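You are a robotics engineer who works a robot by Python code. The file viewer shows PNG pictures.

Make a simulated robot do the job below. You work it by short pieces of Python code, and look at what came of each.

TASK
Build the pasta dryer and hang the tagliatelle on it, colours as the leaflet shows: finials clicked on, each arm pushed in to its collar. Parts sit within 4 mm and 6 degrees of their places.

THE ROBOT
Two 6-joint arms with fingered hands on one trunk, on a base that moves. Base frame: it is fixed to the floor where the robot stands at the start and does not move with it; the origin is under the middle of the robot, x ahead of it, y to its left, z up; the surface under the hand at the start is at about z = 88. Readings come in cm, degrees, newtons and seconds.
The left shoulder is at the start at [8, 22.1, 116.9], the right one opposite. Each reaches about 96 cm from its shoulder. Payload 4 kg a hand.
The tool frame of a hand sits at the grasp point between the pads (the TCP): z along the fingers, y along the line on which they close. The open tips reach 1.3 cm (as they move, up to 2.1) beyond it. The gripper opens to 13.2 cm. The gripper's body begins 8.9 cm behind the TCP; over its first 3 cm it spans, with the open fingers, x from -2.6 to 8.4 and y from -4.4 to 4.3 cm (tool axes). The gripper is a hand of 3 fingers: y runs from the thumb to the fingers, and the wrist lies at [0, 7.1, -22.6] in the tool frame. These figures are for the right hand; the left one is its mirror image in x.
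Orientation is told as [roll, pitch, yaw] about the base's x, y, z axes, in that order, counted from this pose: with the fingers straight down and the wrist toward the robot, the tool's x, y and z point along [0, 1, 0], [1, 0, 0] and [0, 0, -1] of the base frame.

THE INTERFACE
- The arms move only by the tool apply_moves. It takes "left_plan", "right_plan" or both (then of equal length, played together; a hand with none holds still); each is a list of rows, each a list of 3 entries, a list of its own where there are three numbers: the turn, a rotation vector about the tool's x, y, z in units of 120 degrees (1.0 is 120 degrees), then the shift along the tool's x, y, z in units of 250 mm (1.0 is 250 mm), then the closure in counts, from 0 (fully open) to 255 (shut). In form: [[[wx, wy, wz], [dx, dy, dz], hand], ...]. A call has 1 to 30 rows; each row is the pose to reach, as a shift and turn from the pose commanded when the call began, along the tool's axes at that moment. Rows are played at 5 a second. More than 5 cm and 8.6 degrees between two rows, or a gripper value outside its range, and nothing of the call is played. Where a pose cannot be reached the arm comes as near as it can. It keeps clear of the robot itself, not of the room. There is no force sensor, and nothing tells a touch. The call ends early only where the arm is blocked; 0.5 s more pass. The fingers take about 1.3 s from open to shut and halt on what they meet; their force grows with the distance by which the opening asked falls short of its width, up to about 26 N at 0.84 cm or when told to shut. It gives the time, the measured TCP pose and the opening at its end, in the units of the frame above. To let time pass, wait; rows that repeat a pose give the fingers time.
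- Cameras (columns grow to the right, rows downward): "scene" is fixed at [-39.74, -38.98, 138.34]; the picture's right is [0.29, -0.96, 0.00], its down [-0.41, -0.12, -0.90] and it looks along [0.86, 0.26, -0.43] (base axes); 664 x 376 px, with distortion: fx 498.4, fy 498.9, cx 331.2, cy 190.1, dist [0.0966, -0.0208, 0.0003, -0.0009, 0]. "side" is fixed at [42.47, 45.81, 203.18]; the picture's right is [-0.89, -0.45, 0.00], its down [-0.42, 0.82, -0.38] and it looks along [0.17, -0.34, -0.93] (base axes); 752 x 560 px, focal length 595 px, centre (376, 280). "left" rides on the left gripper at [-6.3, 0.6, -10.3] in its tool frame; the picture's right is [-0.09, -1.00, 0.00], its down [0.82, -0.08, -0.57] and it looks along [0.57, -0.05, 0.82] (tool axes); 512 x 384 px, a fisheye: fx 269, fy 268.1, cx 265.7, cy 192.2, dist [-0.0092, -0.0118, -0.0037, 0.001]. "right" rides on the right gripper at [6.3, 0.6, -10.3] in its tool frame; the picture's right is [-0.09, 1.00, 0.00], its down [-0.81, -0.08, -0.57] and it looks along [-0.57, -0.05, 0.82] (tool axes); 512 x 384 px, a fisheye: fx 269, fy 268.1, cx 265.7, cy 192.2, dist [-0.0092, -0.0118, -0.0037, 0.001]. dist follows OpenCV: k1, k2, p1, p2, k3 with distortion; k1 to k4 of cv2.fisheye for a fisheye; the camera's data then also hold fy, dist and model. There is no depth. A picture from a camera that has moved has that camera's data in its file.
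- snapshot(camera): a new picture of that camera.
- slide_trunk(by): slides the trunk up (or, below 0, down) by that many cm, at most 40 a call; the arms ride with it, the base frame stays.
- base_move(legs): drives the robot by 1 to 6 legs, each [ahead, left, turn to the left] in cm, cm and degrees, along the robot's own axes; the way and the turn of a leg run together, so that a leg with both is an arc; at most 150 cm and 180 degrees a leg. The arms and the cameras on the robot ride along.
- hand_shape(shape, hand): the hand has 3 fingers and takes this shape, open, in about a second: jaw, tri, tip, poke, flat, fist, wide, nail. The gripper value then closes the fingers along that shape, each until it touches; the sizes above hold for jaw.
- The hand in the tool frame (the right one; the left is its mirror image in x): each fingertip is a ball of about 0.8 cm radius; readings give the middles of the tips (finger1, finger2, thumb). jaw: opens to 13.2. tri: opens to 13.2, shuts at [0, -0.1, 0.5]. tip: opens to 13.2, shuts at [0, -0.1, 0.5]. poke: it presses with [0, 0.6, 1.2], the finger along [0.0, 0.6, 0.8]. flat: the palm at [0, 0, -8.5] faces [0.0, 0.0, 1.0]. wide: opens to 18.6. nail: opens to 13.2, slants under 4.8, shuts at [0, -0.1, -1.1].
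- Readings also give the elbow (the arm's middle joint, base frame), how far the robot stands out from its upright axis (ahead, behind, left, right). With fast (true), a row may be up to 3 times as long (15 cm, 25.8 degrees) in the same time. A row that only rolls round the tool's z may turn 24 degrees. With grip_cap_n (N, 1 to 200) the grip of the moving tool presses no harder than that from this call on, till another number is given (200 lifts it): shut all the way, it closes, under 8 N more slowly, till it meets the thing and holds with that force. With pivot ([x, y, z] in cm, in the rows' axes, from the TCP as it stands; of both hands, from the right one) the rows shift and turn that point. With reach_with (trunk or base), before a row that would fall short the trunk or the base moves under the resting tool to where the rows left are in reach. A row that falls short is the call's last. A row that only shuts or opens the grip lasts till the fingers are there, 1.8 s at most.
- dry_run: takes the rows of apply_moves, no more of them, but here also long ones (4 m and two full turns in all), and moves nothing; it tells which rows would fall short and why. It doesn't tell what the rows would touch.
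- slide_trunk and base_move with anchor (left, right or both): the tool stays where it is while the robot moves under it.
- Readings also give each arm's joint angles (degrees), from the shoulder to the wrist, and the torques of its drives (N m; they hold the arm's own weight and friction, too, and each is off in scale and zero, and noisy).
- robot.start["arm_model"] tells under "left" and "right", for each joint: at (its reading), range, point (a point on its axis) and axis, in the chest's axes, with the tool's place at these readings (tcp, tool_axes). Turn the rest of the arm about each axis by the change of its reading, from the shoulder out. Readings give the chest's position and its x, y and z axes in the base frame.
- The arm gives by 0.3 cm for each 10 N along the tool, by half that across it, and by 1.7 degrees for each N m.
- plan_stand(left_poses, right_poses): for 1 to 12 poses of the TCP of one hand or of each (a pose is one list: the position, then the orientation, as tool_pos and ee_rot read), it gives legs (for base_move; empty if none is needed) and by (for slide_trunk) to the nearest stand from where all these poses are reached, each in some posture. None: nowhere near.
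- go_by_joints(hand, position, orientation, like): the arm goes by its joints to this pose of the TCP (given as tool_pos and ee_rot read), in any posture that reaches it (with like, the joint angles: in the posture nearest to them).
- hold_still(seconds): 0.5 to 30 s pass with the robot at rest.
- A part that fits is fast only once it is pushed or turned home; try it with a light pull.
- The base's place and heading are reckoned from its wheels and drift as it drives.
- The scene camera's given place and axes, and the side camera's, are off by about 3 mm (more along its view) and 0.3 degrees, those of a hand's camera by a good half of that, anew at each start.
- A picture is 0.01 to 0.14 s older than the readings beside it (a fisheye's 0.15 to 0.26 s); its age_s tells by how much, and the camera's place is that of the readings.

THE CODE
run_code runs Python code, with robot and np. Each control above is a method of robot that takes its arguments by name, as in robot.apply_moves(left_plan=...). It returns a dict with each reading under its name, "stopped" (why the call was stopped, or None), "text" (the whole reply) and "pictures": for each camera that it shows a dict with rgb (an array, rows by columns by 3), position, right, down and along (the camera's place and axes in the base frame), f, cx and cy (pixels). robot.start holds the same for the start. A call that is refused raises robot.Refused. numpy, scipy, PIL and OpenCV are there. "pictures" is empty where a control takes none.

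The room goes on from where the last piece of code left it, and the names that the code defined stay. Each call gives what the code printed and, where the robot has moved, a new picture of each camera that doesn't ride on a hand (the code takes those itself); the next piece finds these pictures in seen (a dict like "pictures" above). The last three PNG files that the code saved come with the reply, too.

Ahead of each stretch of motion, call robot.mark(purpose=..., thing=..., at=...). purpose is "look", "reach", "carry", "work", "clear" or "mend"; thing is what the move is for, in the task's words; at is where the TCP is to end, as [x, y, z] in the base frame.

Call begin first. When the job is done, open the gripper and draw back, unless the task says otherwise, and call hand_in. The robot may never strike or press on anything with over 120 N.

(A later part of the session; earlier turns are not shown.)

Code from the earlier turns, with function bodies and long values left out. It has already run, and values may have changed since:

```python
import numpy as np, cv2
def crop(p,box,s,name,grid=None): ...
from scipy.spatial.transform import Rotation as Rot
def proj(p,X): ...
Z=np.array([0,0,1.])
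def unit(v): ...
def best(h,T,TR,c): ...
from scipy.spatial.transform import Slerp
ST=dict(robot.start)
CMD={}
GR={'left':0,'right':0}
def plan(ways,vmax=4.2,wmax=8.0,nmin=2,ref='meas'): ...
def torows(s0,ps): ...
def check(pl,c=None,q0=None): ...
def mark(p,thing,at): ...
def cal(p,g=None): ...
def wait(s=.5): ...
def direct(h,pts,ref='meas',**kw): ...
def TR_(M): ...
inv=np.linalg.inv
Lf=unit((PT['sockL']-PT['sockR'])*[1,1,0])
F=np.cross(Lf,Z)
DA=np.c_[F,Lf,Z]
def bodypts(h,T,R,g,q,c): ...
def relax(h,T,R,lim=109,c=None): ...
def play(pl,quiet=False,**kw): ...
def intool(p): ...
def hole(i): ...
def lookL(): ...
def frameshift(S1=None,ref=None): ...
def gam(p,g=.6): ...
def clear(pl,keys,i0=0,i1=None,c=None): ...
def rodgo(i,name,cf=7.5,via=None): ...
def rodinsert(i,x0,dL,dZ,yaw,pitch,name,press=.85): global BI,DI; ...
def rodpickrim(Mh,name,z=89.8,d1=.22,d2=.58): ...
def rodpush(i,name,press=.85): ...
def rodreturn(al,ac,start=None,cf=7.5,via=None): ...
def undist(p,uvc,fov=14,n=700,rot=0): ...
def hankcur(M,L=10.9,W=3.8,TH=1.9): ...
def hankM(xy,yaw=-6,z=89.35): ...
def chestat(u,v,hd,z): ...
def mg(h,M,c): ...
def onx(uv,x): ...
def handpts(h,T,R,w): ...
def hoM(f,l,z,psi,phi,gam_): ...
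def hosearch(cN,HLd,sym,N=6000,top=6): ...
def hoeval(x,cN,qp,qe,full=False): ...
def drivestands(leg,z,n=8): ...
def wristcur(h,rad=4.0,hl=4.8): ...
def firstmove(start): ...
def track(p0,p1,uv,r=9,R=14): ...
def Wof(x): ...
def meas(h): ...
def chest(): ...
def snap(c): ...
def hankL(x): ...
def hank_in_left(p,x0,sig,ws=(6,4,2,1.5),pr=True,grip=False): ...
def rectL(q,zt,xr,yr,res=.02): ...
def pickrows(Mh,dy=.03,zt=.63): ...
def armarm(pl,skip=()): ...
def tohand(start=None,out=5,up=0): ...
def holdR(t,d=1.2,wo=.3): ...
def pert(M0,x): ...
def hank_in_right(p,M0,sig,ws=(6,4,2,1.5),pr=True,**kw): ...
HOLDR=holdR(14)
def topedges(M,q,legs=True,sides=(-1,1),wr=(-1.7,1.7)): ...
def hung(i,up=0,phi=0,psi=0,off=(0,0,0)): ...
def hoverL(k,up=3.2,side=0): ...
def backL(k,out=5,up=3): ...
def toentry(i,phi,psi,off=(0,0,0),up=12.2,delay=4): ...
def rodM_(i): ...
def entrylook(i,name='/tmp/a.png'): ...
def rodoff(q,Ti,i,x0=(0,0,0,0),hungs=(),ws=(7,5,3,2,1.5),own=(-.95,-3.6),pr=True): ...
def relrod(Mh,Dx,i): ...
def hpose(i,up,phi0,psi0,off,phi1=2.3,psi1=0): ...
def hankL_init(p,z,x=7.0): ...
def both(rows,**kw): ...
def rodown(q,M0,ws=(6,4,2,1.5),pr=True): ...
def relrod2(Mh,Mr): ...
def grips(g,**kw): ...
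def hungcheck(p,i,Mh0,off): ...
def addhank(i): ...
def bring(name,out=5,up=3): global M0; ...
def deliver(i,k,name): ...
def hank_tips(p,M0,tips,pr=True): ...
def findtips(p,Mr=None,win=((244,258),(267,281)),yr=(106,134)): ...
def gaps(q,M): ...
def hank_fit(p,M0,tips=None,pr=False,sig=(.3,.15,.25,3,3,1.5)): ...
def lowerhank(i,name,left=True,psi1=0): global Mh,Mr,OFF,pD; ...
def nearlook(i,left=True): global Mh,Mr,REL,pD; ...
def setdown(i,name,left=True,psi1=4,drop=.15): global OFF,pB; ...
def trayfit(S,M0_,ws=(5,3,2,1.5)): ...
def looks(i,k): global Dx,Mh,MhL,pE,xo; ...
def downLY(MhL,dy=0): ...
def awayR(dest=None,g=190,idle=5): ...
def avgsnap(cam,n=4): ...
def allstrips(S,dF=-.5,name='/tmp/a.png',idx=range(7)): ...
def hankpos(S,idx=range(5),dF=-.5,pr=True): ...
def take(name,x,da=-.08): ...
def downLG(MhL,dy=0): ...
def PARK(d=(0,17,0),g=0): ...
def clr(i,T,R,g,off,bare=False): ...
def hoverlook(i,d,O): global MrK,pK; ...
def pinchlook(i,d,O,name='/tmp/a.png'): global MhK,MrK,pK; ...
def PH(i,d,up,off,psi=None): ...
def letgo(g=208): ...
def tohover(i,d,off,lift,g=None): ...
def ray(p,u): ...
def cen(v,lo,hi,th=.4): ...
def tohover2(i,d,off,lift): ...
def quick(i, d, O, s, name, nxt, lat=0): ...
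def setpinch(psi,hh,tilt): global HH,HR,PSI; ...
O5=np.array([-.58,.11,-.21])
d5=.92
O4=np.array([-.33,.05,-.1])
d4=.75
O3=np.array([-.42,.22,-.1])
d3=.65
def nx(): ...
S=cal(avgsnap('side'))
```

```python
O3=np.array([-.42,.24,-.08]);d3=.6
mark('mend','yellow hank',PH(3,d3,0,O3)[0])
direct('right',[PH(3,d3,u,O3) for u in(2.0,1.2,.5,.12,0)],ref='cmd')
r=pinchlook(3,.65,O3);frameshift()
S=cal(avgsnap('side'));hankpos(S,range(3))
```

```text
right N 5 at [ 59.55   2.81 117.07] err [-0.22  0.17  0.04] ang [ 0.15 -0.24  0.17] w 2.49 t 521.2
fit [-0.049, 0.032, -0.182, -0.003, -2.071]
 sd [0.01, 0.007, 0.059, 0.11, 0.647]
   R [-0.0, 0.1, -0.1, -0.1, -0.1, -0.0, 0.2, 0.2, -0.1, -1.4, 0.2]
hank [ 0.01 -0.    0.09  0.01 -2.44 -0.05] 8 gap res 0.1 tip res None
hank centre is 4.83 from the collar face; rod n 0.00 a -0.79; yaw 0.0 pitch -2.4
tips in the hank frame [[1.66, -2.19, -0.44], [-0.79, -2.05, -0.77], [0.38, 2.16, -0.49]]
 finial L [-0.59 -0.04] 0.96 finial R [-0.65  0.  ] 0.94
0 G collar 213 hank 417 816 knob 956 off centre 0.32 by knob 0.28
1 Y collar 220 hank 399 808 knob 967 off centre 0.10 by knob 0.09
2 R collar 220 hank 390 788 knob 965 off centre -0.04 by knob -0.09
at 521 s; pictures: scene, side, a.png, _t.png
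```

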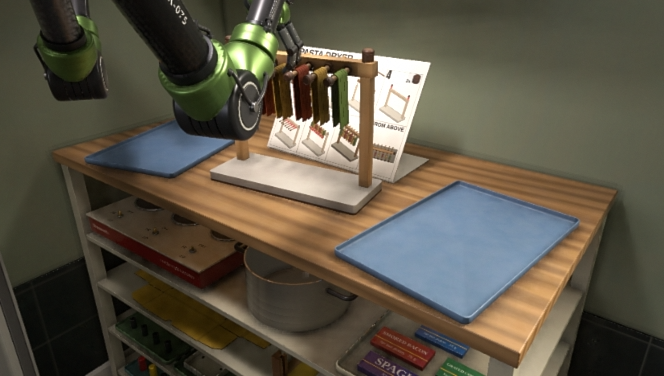

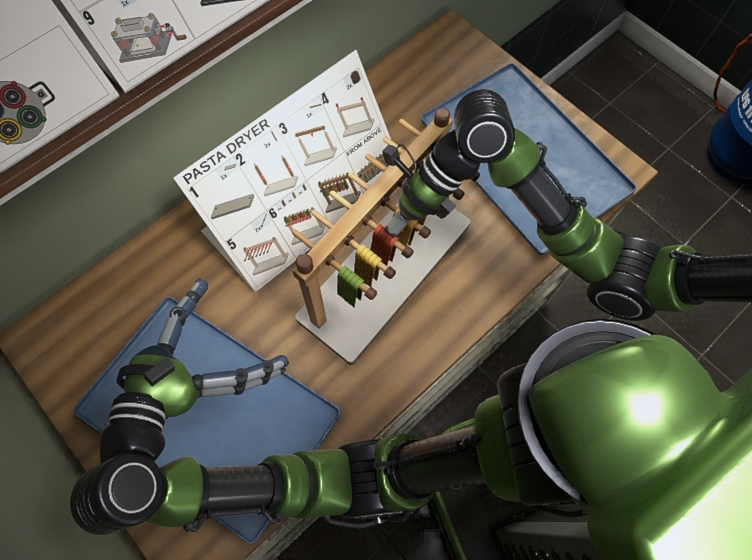

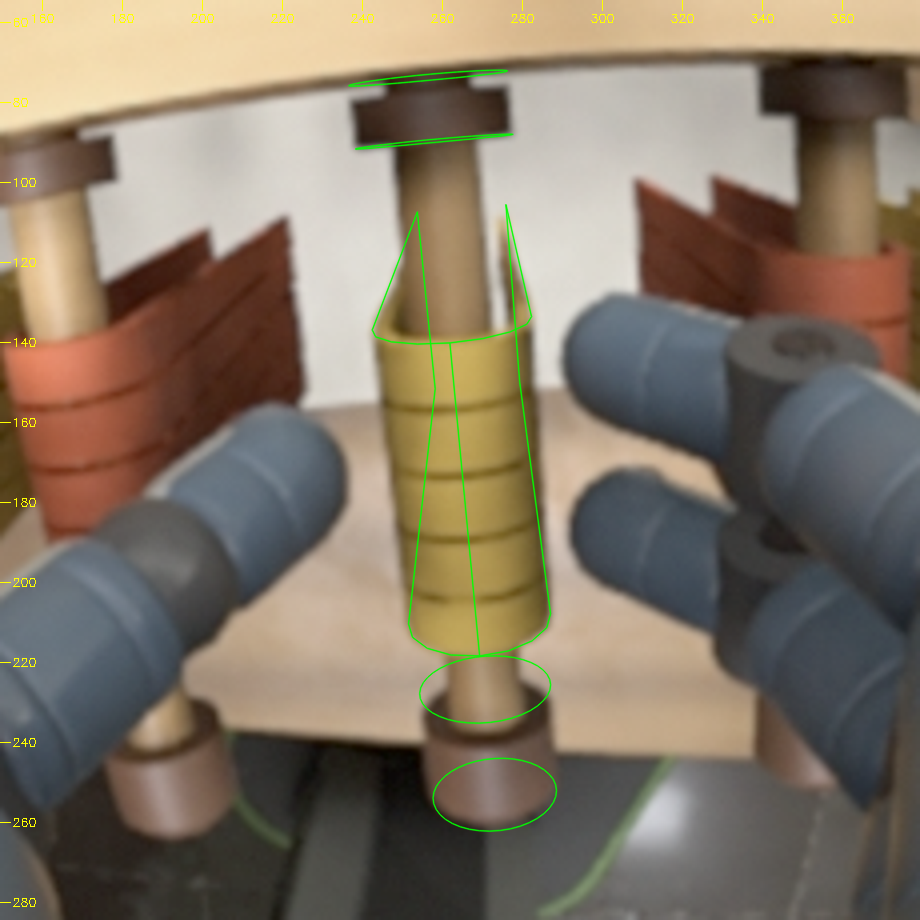

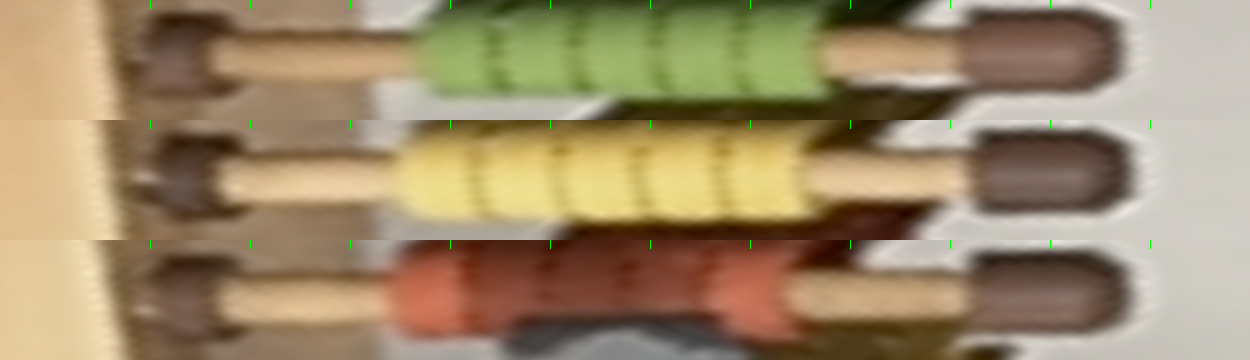

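```python
O0=np.array([-.28,.34,-.16]);d0=.55
def nx():
    setpinch(0,.68,13);return tohover2(0,d0,O0,3.0)
quick(3,d3,O3,.66,'yellow hank',nx)
xr=hoverlook(0,d0,O0);frameshift()
p=snap('right');crop(gam(intool(p),.7),(230,40,480,260),4,'/tmp/b.png')
```

```text
right N 10 margin 8 maxdq 4 min|q6| 97 qend [-55.  40.   0.  90.  30. -97. 121.] {'postL': (4.2, 10, 2), 'beam': (2.2, 0, 0), 'finL': (4.1, 9, 2), 'rod0': (0.5, 10, 1), 'rod1': (0.9, 7, 1), 'rod2': (-0.2, 0, 5), 'rod3': (0.1, 0, 0), 'rod4': (-0.3, 0, 4), 'rod5': (3.7, 0, 7), 'hank0': (0.7, 10, 1), 'hank1': (1.3, 7, 1), 'hank2': (0.1, 0, 5), 'hank3': (0.1, 2, 1), 'hank4': (-0.1, 0, 4), 'hank5': (3.9, 0, 34)}
 arm-arm 12.6 10
[-0.1, 0.1, 0.1, 1.1, 1.1, 1.4, 1.3, 1.3, 1.4, 1.1, 0.7]
right N 15 at [ 62.46  16.36 119.47] err [-0.18  0.19 -0.05] ang [-0.04 -0.2   0.07] w 2.48 t 525.8
fit [0.016, -0.009, 0.094, 0.056, -0.634]
 sd [0.012, 0.007, 0.065, 0.109, 0.736]
   R [-0.1, 0.2, -0.0, -0.1, -0.4, 0.4, 0.3, 0.1, -0.2, -1.5, -0.0]
 finial L [-0.58 -0.05] 0.95 finial R [-0.65  0.01] 0.94
at 526 s; pictures: scene, side, a.png, b.png
```

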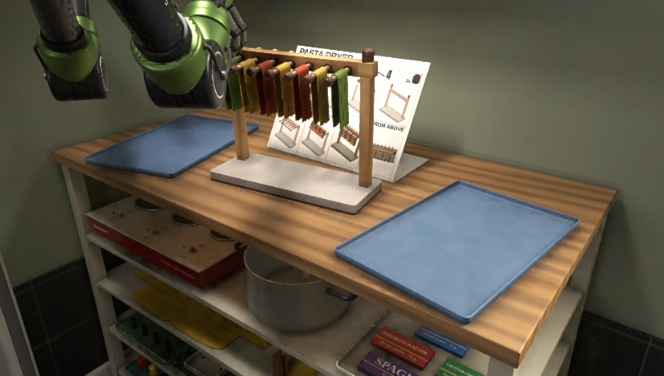

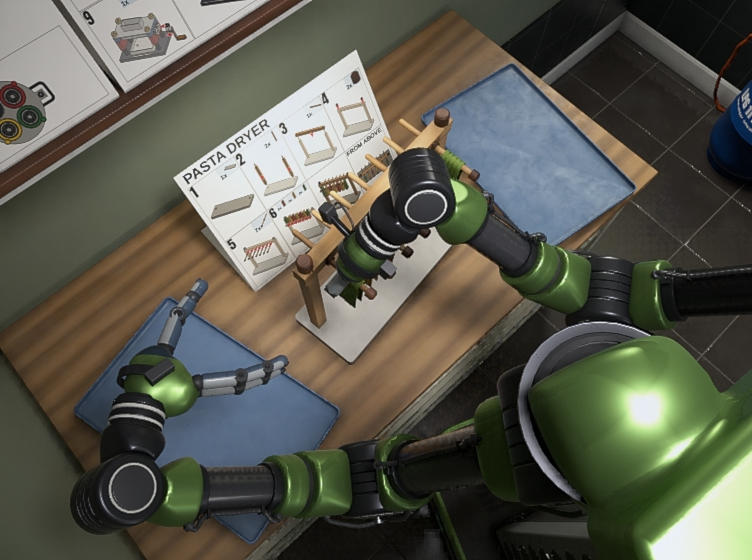

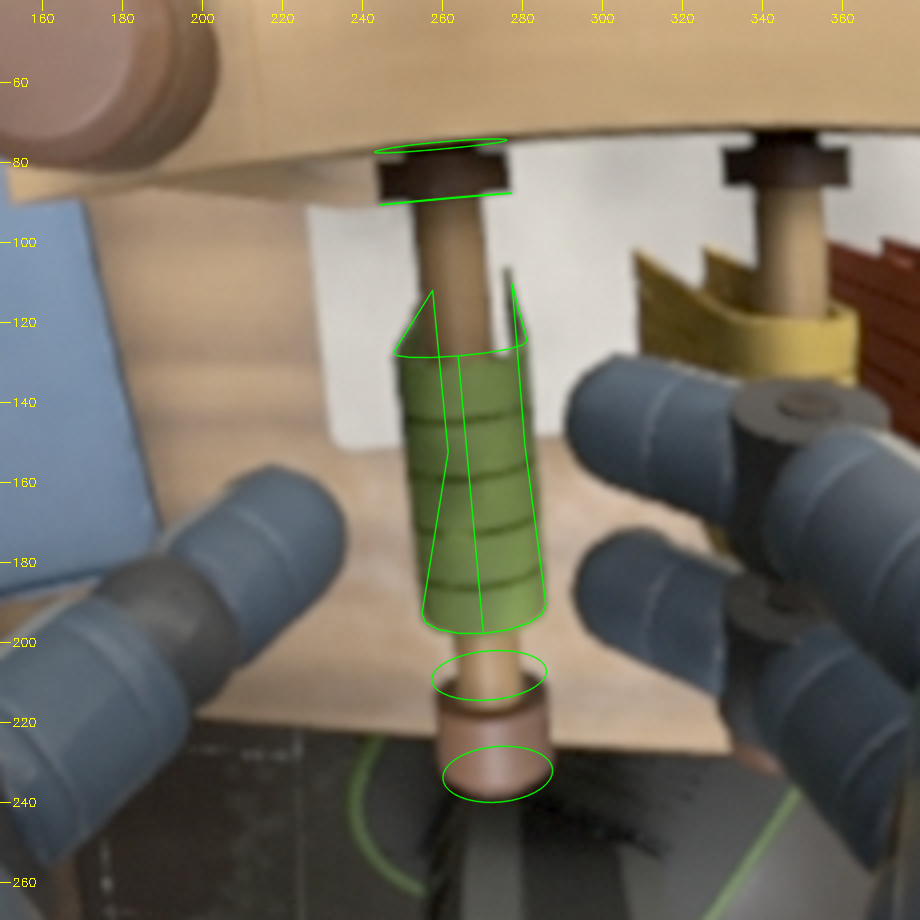

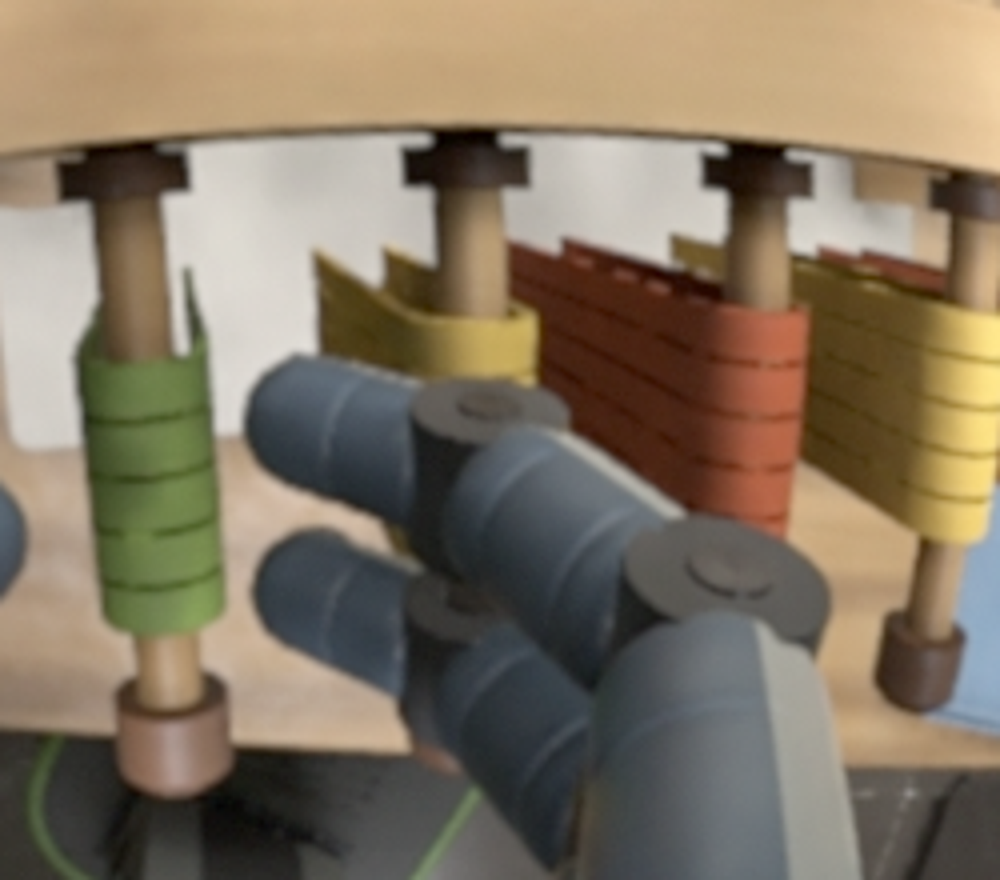

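```python
O0=np.array([-.28,.32,-.13]);d0=.58
mark('mend','green hank',PH(0,d0,0,O0)[0])
direct('right',[PH(0,d0,u,O0) for u in(2.0,1.2,.5,.12,0)],ref='cmd')
r=pinchlook(0,.65,O0);frameshift()
def finalway(d=(-15,-5,11),phi=24,psi=10):
    T,R=CMD['right'];up=unit(-R[:,2]*.4+Z)
    B=(hole(6)+DA@np.array(d,float),TR_(hung(6,0,phi,psi)@inv(HOLDR))[1]);B=(B[0],relax('right',*B,104))
    A=(T+1.2*up,R);A2=(T+3.4*up,R);A3=(T+6*Z-2.5*F-2.5*Lf,Slerp([0,1],Rot.from_matrix([R,B[1]]))(.15).as_matrix())
    mid=((A3[0]+B[0])/2+1*Z-1.5*F,Slerp([0,1],Rot.from_matrix([R,B[1]]))(.62).as_matrix())
    return [A+(None,2.0),A2+(None,1.3),A3+(200,),mid+(100,),B+(0,)]
pl=plan({'right':finalway()},ref='cmd',vmax=3.6,wmax=6);check(pl);print(pl['right'][-1][0])
r=robot.dry_run(right_plan=torows(pl['right'][0],pl['right'][1:]));print(r['text'][:60])
X_,r_=bodypts('right',*pl['right'][-1][:2],0,best('right',*pl['right'][-1][:2],chest()),chest());u=proj(S,X_);print(u.min(0),u.max(0))
```

```text
right N 5 at [ 62.73  16.2  116.97] err [-0.02  0.07  0.02] ang [-0.04 -0.2   0.07] w 2.48 t 527.6
fit [-0.018, -0.038, -0.131, 0.074, -1.885]
 sd [0.01, 0.008, 0.058, 0.134, 0.655]
   R [-0.0, 0.2, -0.1, -0.1, -0.2, 0.0, 0.0, 0.7, -0.6, -1.6, 0.2]
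hank [-0.03 -0.   -0.08  0.02 -0.41  0.04] 8 gap res 0.2 tip res None
hank centre is 4.89 from the collar face; rod n -0.00 a -0.62; yaw -0.0 pitch -0.4
tips in the hank frame [[1.57, -2.1, -0.29], [-0.76, -2.04, -0.67], [0.42, 2.28, -0.47]]
 finial L [-0.59 -0.05] 0.96 finial R [-0.65  0.01] 0.94
right N 14 margin 10 maxdq 11 min|q6| 94 qend [  -7.   17.    0.  135.   68. -104.  107.] {'postL': (4.1, 1, 2), 'beam': (2.8, 1, 0), 'finL': (4.1, 2, 2), 'rod0': (0.0, 0, 1), 'rod1': (-0.2, 0, 4), 'rod2': (3.7, 0, 7), 'rod3': (5.5, 6, 1), 'hank0': (0.0, 0, 1), 'hank1': (-0.1, 0, 4), 'hank2': (4.0, 0, 34)}
 arm-arm 12.5 3
[ 46.16 -13.89 127.89]
every row is in reach
right fingertips at the last pose, as 
[506.88  52.06] [828.09 281.35]
at 528 s; pictures: scene, side, a.png
```

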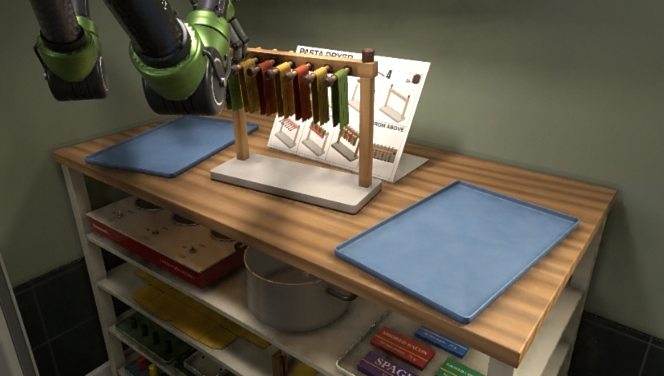

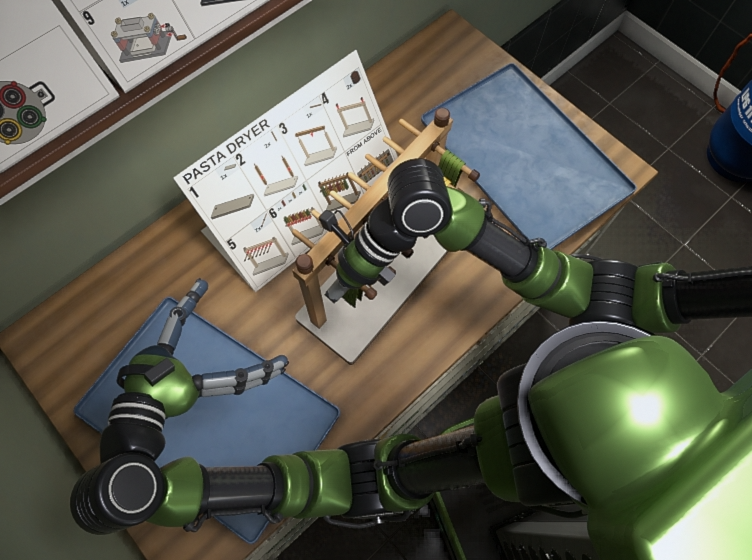

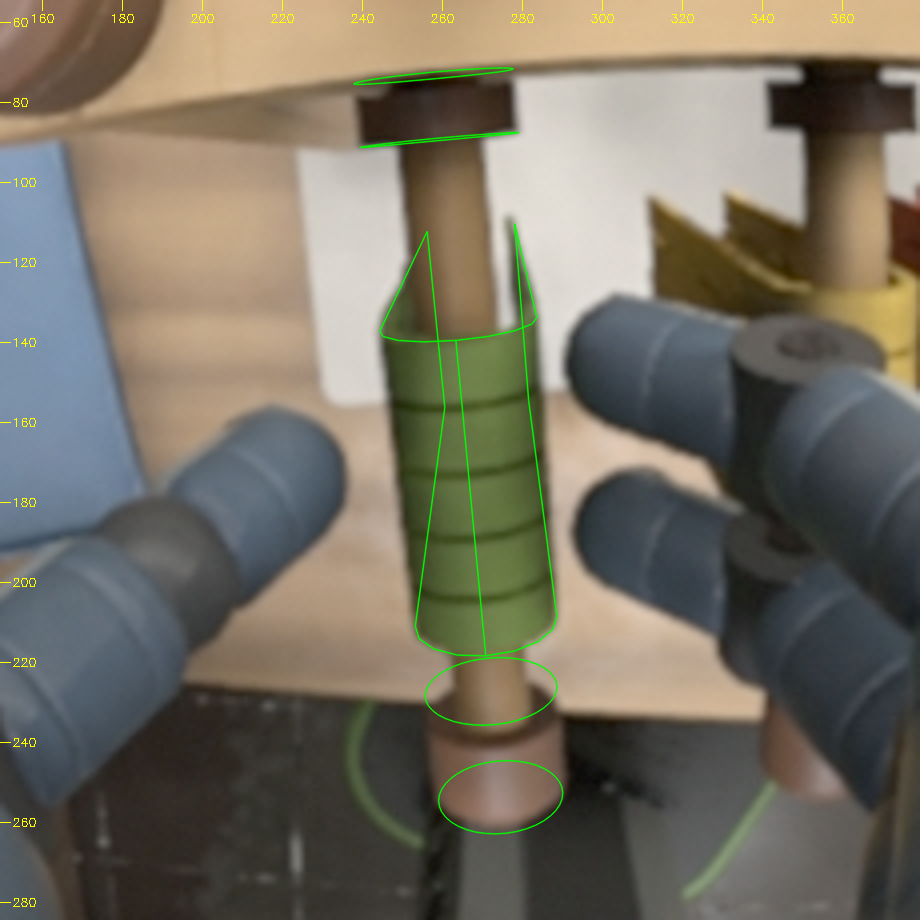

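```python
s=.66;O=O0+[0,-.06,-.03];P0=PH(0,d0,0,O);E=PH(0,d0-s,0,O)
mark('mend','green hank',E[0])
both({'right':[P0+(213,),P0+(255,),PH(0,d0-s*.35,.27,O)+(255,),PH(0,d0-s*.95,.25,O)+(255,),E+(255,),E+(206,)]},grip_cap_n=3)
pl=plan({'right':finalway((-12,-5,12))},ref='cmd',vmax=3.2,wmax=6);check(pl)
cl=[clear({'right':[w]},['hank%d'%j for j in range(7)]+['finR','postR','finL','beam']+['rod%d'%j for j in range(7)],0)[0] for w in pl['right']];print(cl)
assert min(cl[4:])>.9
mark('clear','pasta dryer',pl['right'][-1][0]);play(pl);wait(1)
frameshift()
SF=cal(avgsnap('side',6));hankpos(SF,range(7));crop(gam(SF,.8),(275,100,495,370),4,'/tmp/a.png')
```

```text
right N 6 at [ 63.33  16.03 116.96] err [-0.05  0.1   0.01] ang [-0.02 -0.1   0.07] w 2.26 t 529.9
right N 16 margin 10 maxdq 8 min|q6| 94 qend [  -9.   22.    0.  130.   66. -104.  107.] {'postL': (3.4, 0, 2), 'beam': (2.1, 0, 0), 'finL': (3.5, 2, 2), 'rod0': (0.1, 0, 1), 'rod1': (-0.3, 0, 4), 'rod2': (3.6, 0, 7), 'rod3': (5.5, 7, 1), 'hank0': (0.1, 2, 1), 'hank1': (-0.2, 0, 4), 'hank2': (3.9, 0, 7)}
 arm-arm 12.6 3
[-0.3, -0.2, 0.1, 1.2, 2.9, 4.1, 4.8, 5.5, 6.2, 6.6, 7.0, 7.4, 7.9, 9.2, 11.2, 11.8, 11.9]
right N 16 at [ 48.91 -14.44 128.72] err [-0.19  0.06 -0.17] ang [-0.21 -0.05  0.12] w 13.16 t 533.7
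 finial L [-0.59 -0.04] 0.96 finial R [-0.65  0.  ] 0.94
0 G collar 214 hank 376 776 knob 956 off centre -0.09 by knob -0.12
1 Y collar 221 hank 407 814 knob 968 off centre 0.16 by knob 0.14
2 R collar 221 hank 389 790 knob 967 off centre -0.04 by knob -0.09
3 Y collar 224 hank 378 797 knob 967 off centre -0.08 by knob -0.02
4 R collar 218 hank 401 799 knob 961 off centre 0.10 by knob 0.06
5 Y collar 230 hank 420 837 knob 975 off centre 0.26 by knob 0.30
6 G collar 220 hank 391 788 knob 966 off centre -0.04 by knob -0.10
at 535 s; pictures: scene, side, _t.png, a.png
```

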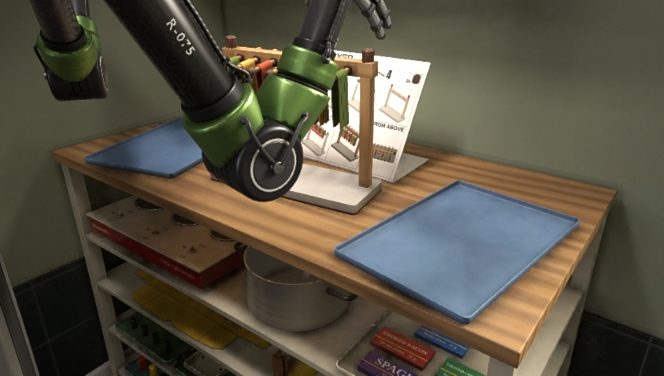

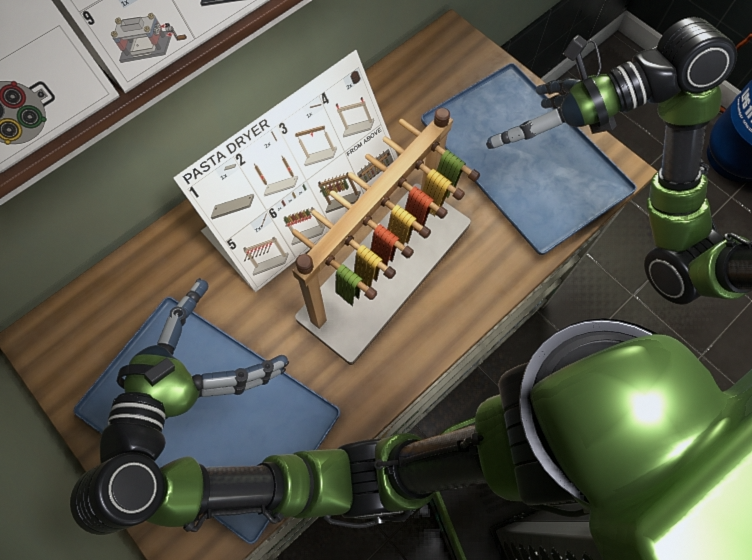

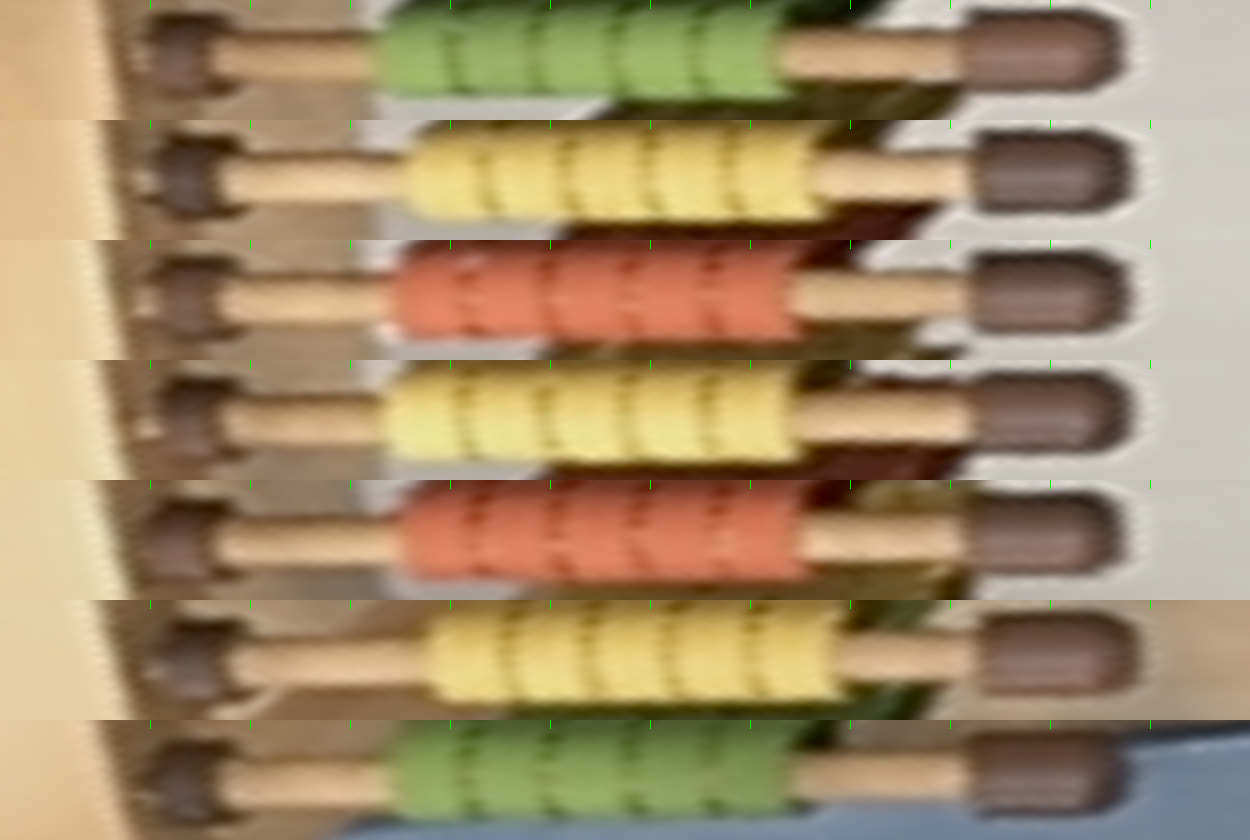

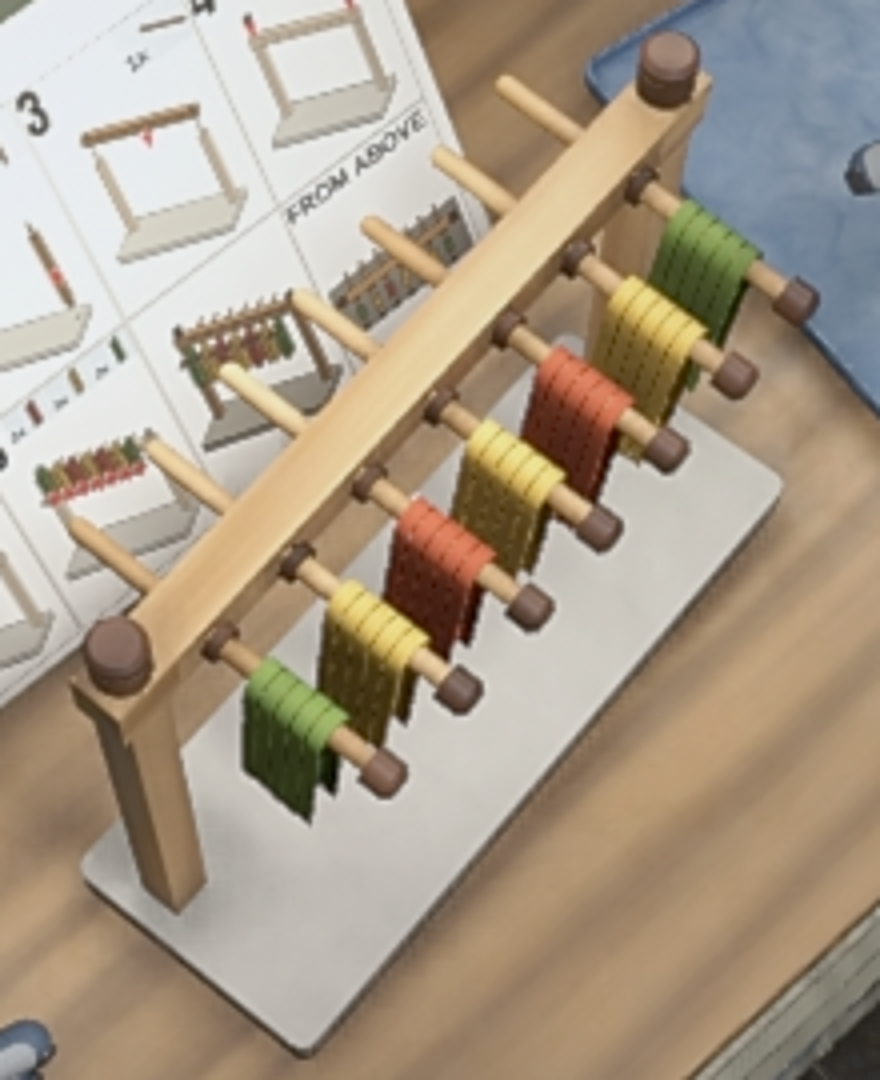

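```python
setpinch(-.3,.70,14.5);O5=np.array([-.58,.16,-.1]);d5=.45
B=PH(5,d5,2.5,O5);T,R=CMD['right']
Bm=(B[0]+3.2*Z+(T-B[0])*[.3,.3,0],Slerp([0,1],Rot.from_matrix([R,B[1]]))(.68).as_matrix())
pl=plan({'right':[Bm+(190,),(B[0]+.9*Z,B[1],206),B+(206,1.6)]},ref='cmd',vmax=3,wmax=6);check(pl)
cl=[clear({'right':[w]},['hank%d'%j for j in range(7)]+['finR','postR','beam']+['rod%d'%j for j in range(7)],0)[0] for w in pl['right']];print(cl,[round(w[2]) for w in pl['right']])
r=robot.dry_run(right_plan=torows(pl['right'][0],pl['right'][1:]));print(r['text'][:25])
assert min(cl)>.35 and 'every row' in r['text']
mark('mend','yellow hank',B[0]);play(pl);wait()
xr=hoverlook(5,d5,O5)
```

```text
right N 7 margin 3 maxdq 7 min|q6| 104 qend [ -30.   33.    0.  103.   43. -111.  109.] {'postR': (5.3, 7, 3), 'beam': (3.2, 7, 0), 'finR': (5.0, 7, 3), 'rod3': (5.0, 7, 5), 'rod4': (1.1, 7, 2), 'rod5': (0.6, 7, 1), 'rod6': (1.2, 7, 1), 'hank3': (5.2, 7, 5), 'hank4': (1.3, 7, 2), 'hank5': (0.8, 7, 1), 'hank6': (1.4, 7, 1)}
 arm-arm 32.0 6
[11.9, 11.0, 8.8, 5.8, 3.3, 2.0, 1.0, 0.6] [0, 18, 64, 121, 179, 199, 206, 206]
every row is in reach
rig
right N 7 at [ 57.62  -6.43 119.59] err [-0.11 -0.08  0.07] ang [ 0.18 -0.14  0.17] w 2.96 t 536.6
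fit [-0.002, 0.118, 0.092, 0.024, -0.032]
 sd [0.013, 0.006, 0.047, 0.101, 0.618]
   R [-0.1, 0.1, -0.1, 0.1, -0.7, 0.3, 0.4, -0.2, 0.2, -0.2, None]
at 537 s; pictures: scene, side, a.png
```

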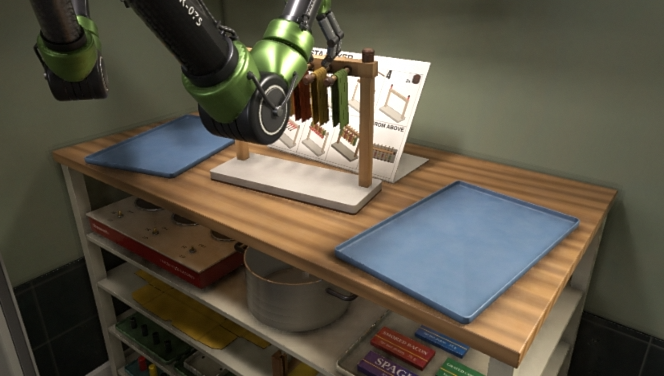

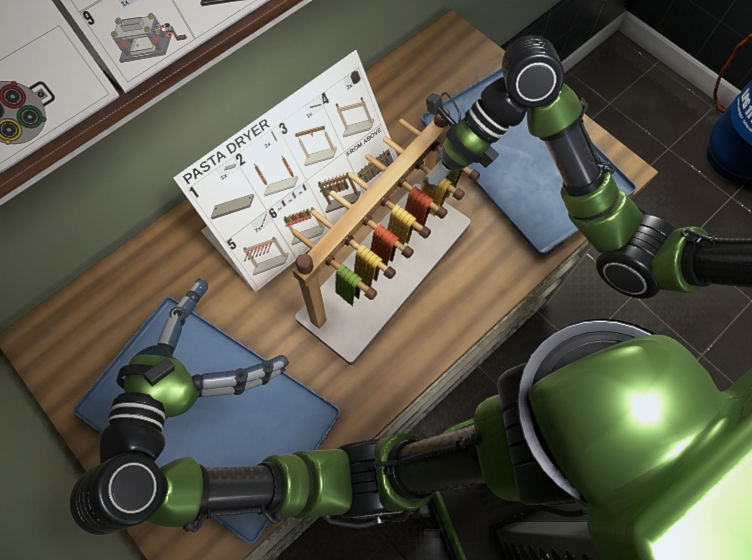

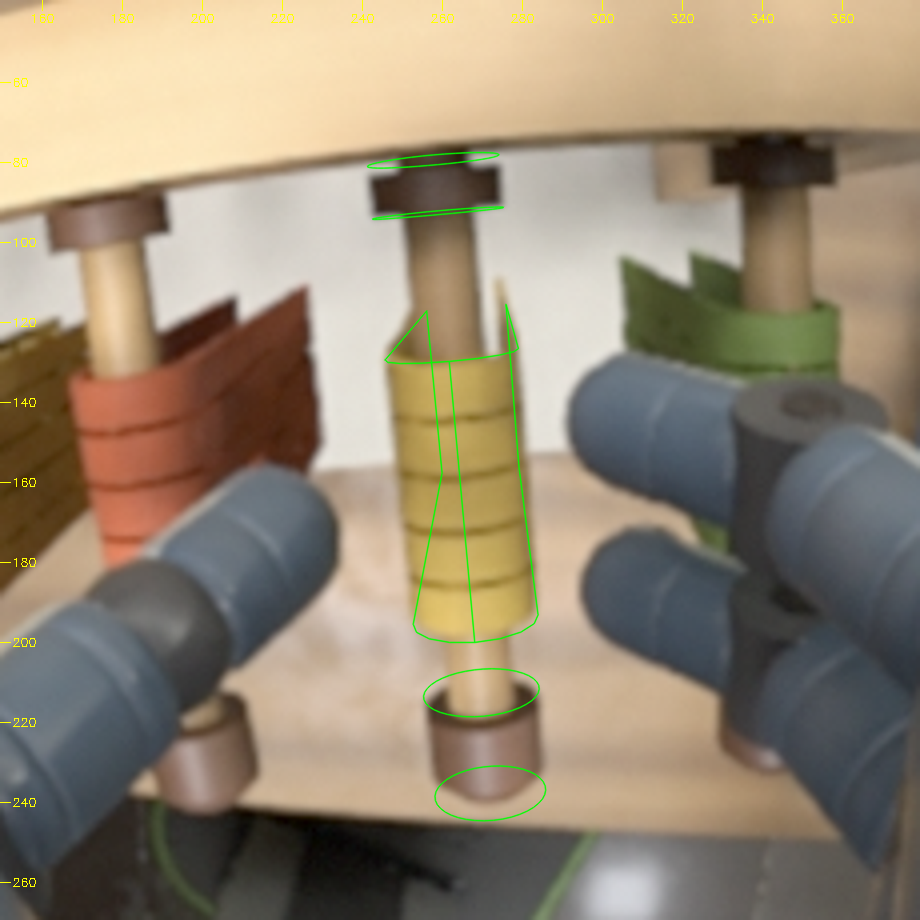

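```python
print(ST['right_width'],ST['right_fingertips'])
O5=np.array([-.58,.25,-.07]);d5=.42
mark('mend','yellow hank',PH(5,d5,0,O5)[0])
direct('right',[PH(5,d5,u,O5) for u in(2.0,1.2,.5,.12,0)],ref='cmd')
r=pinchlook(5,.45,O5)
S=cal(avgsnap('side'));hankpos(S,range(5))
```

```text
2.63 [[1.27, 2.01, 0.5], [-1.22, 2.07, 0.53], [0.02, -1.99, 0.28]]
right N 5 at [ 57.79  -6.32 117.04] err [-0.12 -0.   -0.02] ang [ 0.18 -0.14  0.17] w 2.47 t 538.5
fit [0.052, 0.014, -0.06, -0.036, -1.798]
 sd [0.009, 0.006, 0.055, 0.089, 0.653]
   R [-0.0, -0.0, 0.0, -0.1, 0.3, -0.1, -0.2, 0.0, -0.1, -1.4, 0.2]
hank [-0.03 -0.    0.09 -0.01 -2.74 -0.11] 8 gap res 0.2 tip res None
hank centre is 4.66 from the collar face; rod n 0.00 a -0.80; yaw 0.1 pitch -2.7
tips in the hank frame [[1.43, -2.13, -0.57], [-0.89, -2.09, -0.95], [0.3, 2.14, -0.57]]
0 G collar 214 hank 379 779 knob 957 off centre -0.07 by knob -0.10
1 Y collar 222 hank 403 815 knob 969 off centre 0.14 by knob 0.14
2 R collar 222 hank 392 790 knob 967 off centre -0.04 by knob -0.09
3 Y collar 224 hank 383 802 knob 968 off centre -0.04 by knob 0.02
4 R collar 218 hank 404 802 knob 961 off centre 0.14 by knob 0.09
at 539 s; pictures: scene, side, a.png, _t.png
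```

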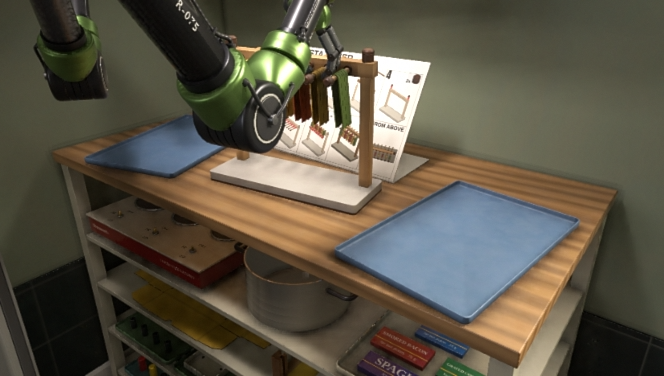

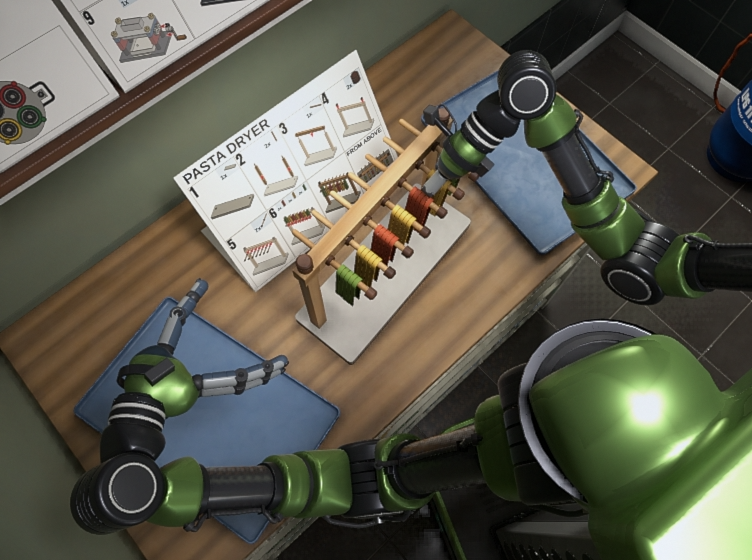

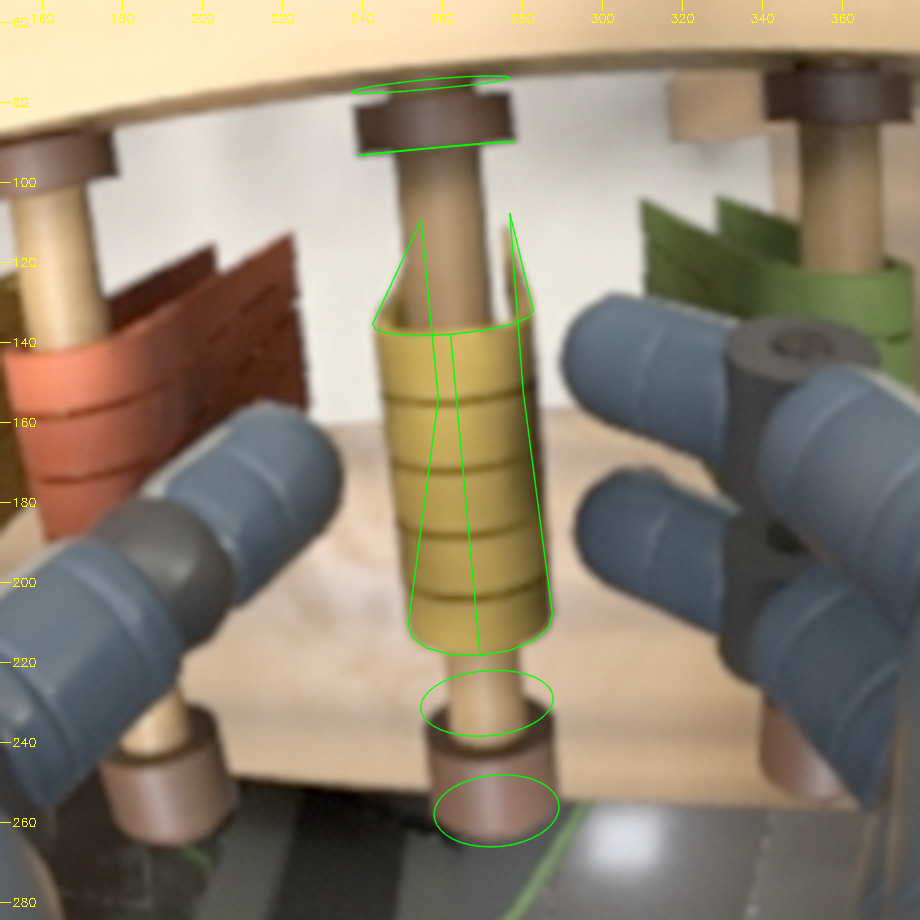

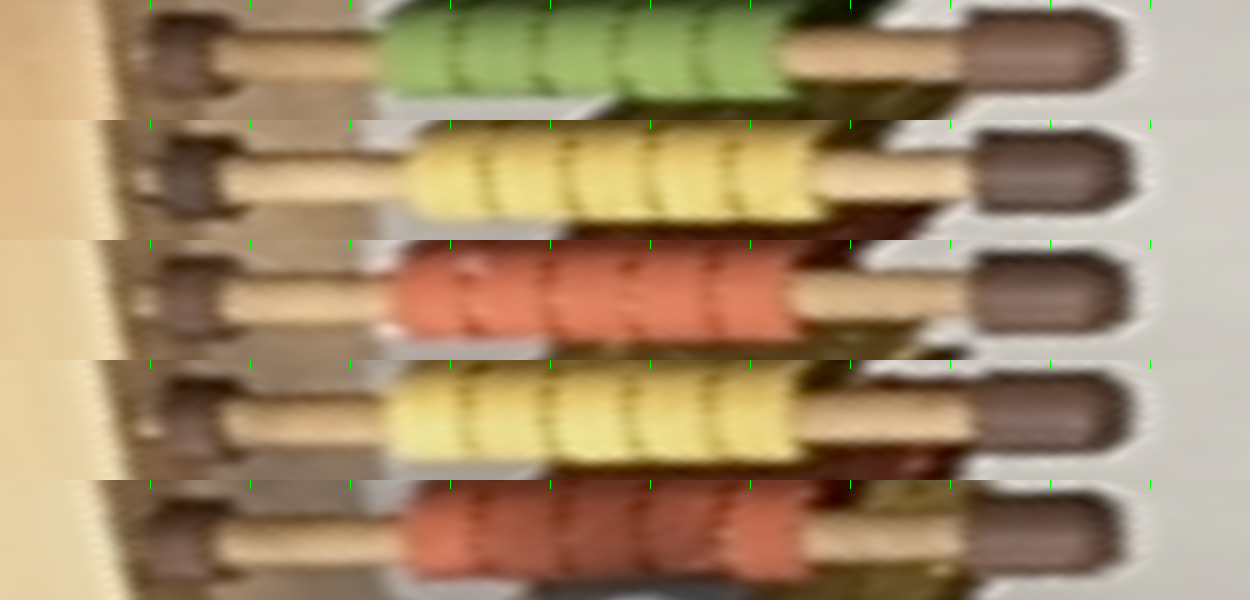

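```python
s=.52;O=O5+[0,0,.1];P0=PH(5,d5,0,O);E=PH(5,d5-s,0,O)
keep=CMD['right'],GR['right'];CMD['right']=E;GR['right']=206
T,R=E;up=unit(-R[:,2]*.4+Z);B=(hole(6)+DA@np.array([-12,-5,12.]),TR_(hung(6,0,24,10)@inv(HOLDR))[1]);B=(B[0],relax('right',*B,104))
A2=(T+3.4*up,relax('right',T+3.4*up,R,109));A3=(T+6.5*Z-2.2*F-2.5*Lf,Slerp([0,1],Rot.from_matrix([R,B[1]]))(.55).as_matrix())
pl=plan({'right':[(T+1.2*up,R,None,2.2),A2+(None,1.5),A3+(190,),B+(0,)]},ref='cmd',vmax=2.8,wmax=6);check(pl)
cl=[clear({'right':[w]},['hank%d'%j for j in range(7)]+['finR','postR','beam']+['rod%d'%j for j in range(7)],0)[0] for w in pl['right']];print(cl,[round(w[2]) for w in pl['right']])
CMD['right'],GR['right']=keep
assert min(cl[4:])>.9
mark('mend','yellow hank',E[0])
both({'right':[P0+(213,),P0+(255,),PH(5,d5-s*.35,.25,O)+(255,),PH(5,d5-s*.95,.22,O)+(255,),E+(255,),E+(207,)]},grip_cap_n=3)
pl['right']=[(w[0],w[1],207 if w[2]>203 else w[2]) for w in pl['right']]
mark('clear','pasta dryer',pl['right'][-1][0]);play(pl);wait(1)
frameshift()
SF=cal(avgsnap('side',6));hankpos(SF,range(7));crop(gam(SF,.8),(275,100,495,370),4,'/tmp/a.png')
pH=avgsnap('left');crop(gam(intool(pH),.8),(195,0,375,110),7,'/tmp/b.png')
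```

```text
right N 10 margin 5 maxdq 6 min|q6| 104 qend [ -10.   22.    0.  130.   66. -104.  107.] {'postR': (4.6, 0, 33), 'beam': (2.3, 0, 0), 'finR': (4.3, 0, 6), 'rod3': (3.7, 0, 35), 'rod4': (-0.1, 0, 5), 'rod5': (0.1, 0, 0), 'rod6': (-0.2, 0, 4), 'hank3': (3.9, 0, 35), 'hank4': (0.2, 0, 5), 'hank5': (0.1, 2, 1), 'hank6': (-0.0, 0, 4)}
 arm-arm 32.1 2
[-0.2, -0.1, 0.1, 0.8, 2.4, 3.5, 4.9, 7.3, 10.1, 11.4, 11.9] [206, 206, 206, 206, 200, 192, 147, 93, 45, 13, 0]
right N 6 at [ 58.28  -6.53 117.09] err [-0.14 -0.11 -0.09] ang [ 0.18 -0.14  0.17] w 2.33 t 541.5
right N 10 at [ 48.96 -14.45 128.83] err [-0.14  0.05 -0.06] ang [ 0.18 -0.01  0.24] w 12.93 t 544.2
 finial L [-0.59 -0.05] 0.97 finial R [-0.64 -0.  ] 0.94
0 G collar 214 hank 390 790 knob 956 off centre 0.05 by knob 0.02
1 Y collar 221 hank 401 813 knob 969 off centre 0.12 by knob 0.12
2 R collar 222 hank 392 791 knob 967 off centre -0.03 by knob -0.08
3 Y collar 224 hank 391 809 knob 968 off centre 0.04 by knob 0.09
4 R collar 218 hank 412 813 knob 961 off centre 0.23 by knob 0.20
5 Y collar 230 hank 387 803 knob 974 off centre -0.07 by knob -0.03
6 G collar 222 hank 392 790 knob 965 off centre -0.03 by knob -0.07
at 545 s; pictures: scene, side, _t.png, a.png, b.png
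```

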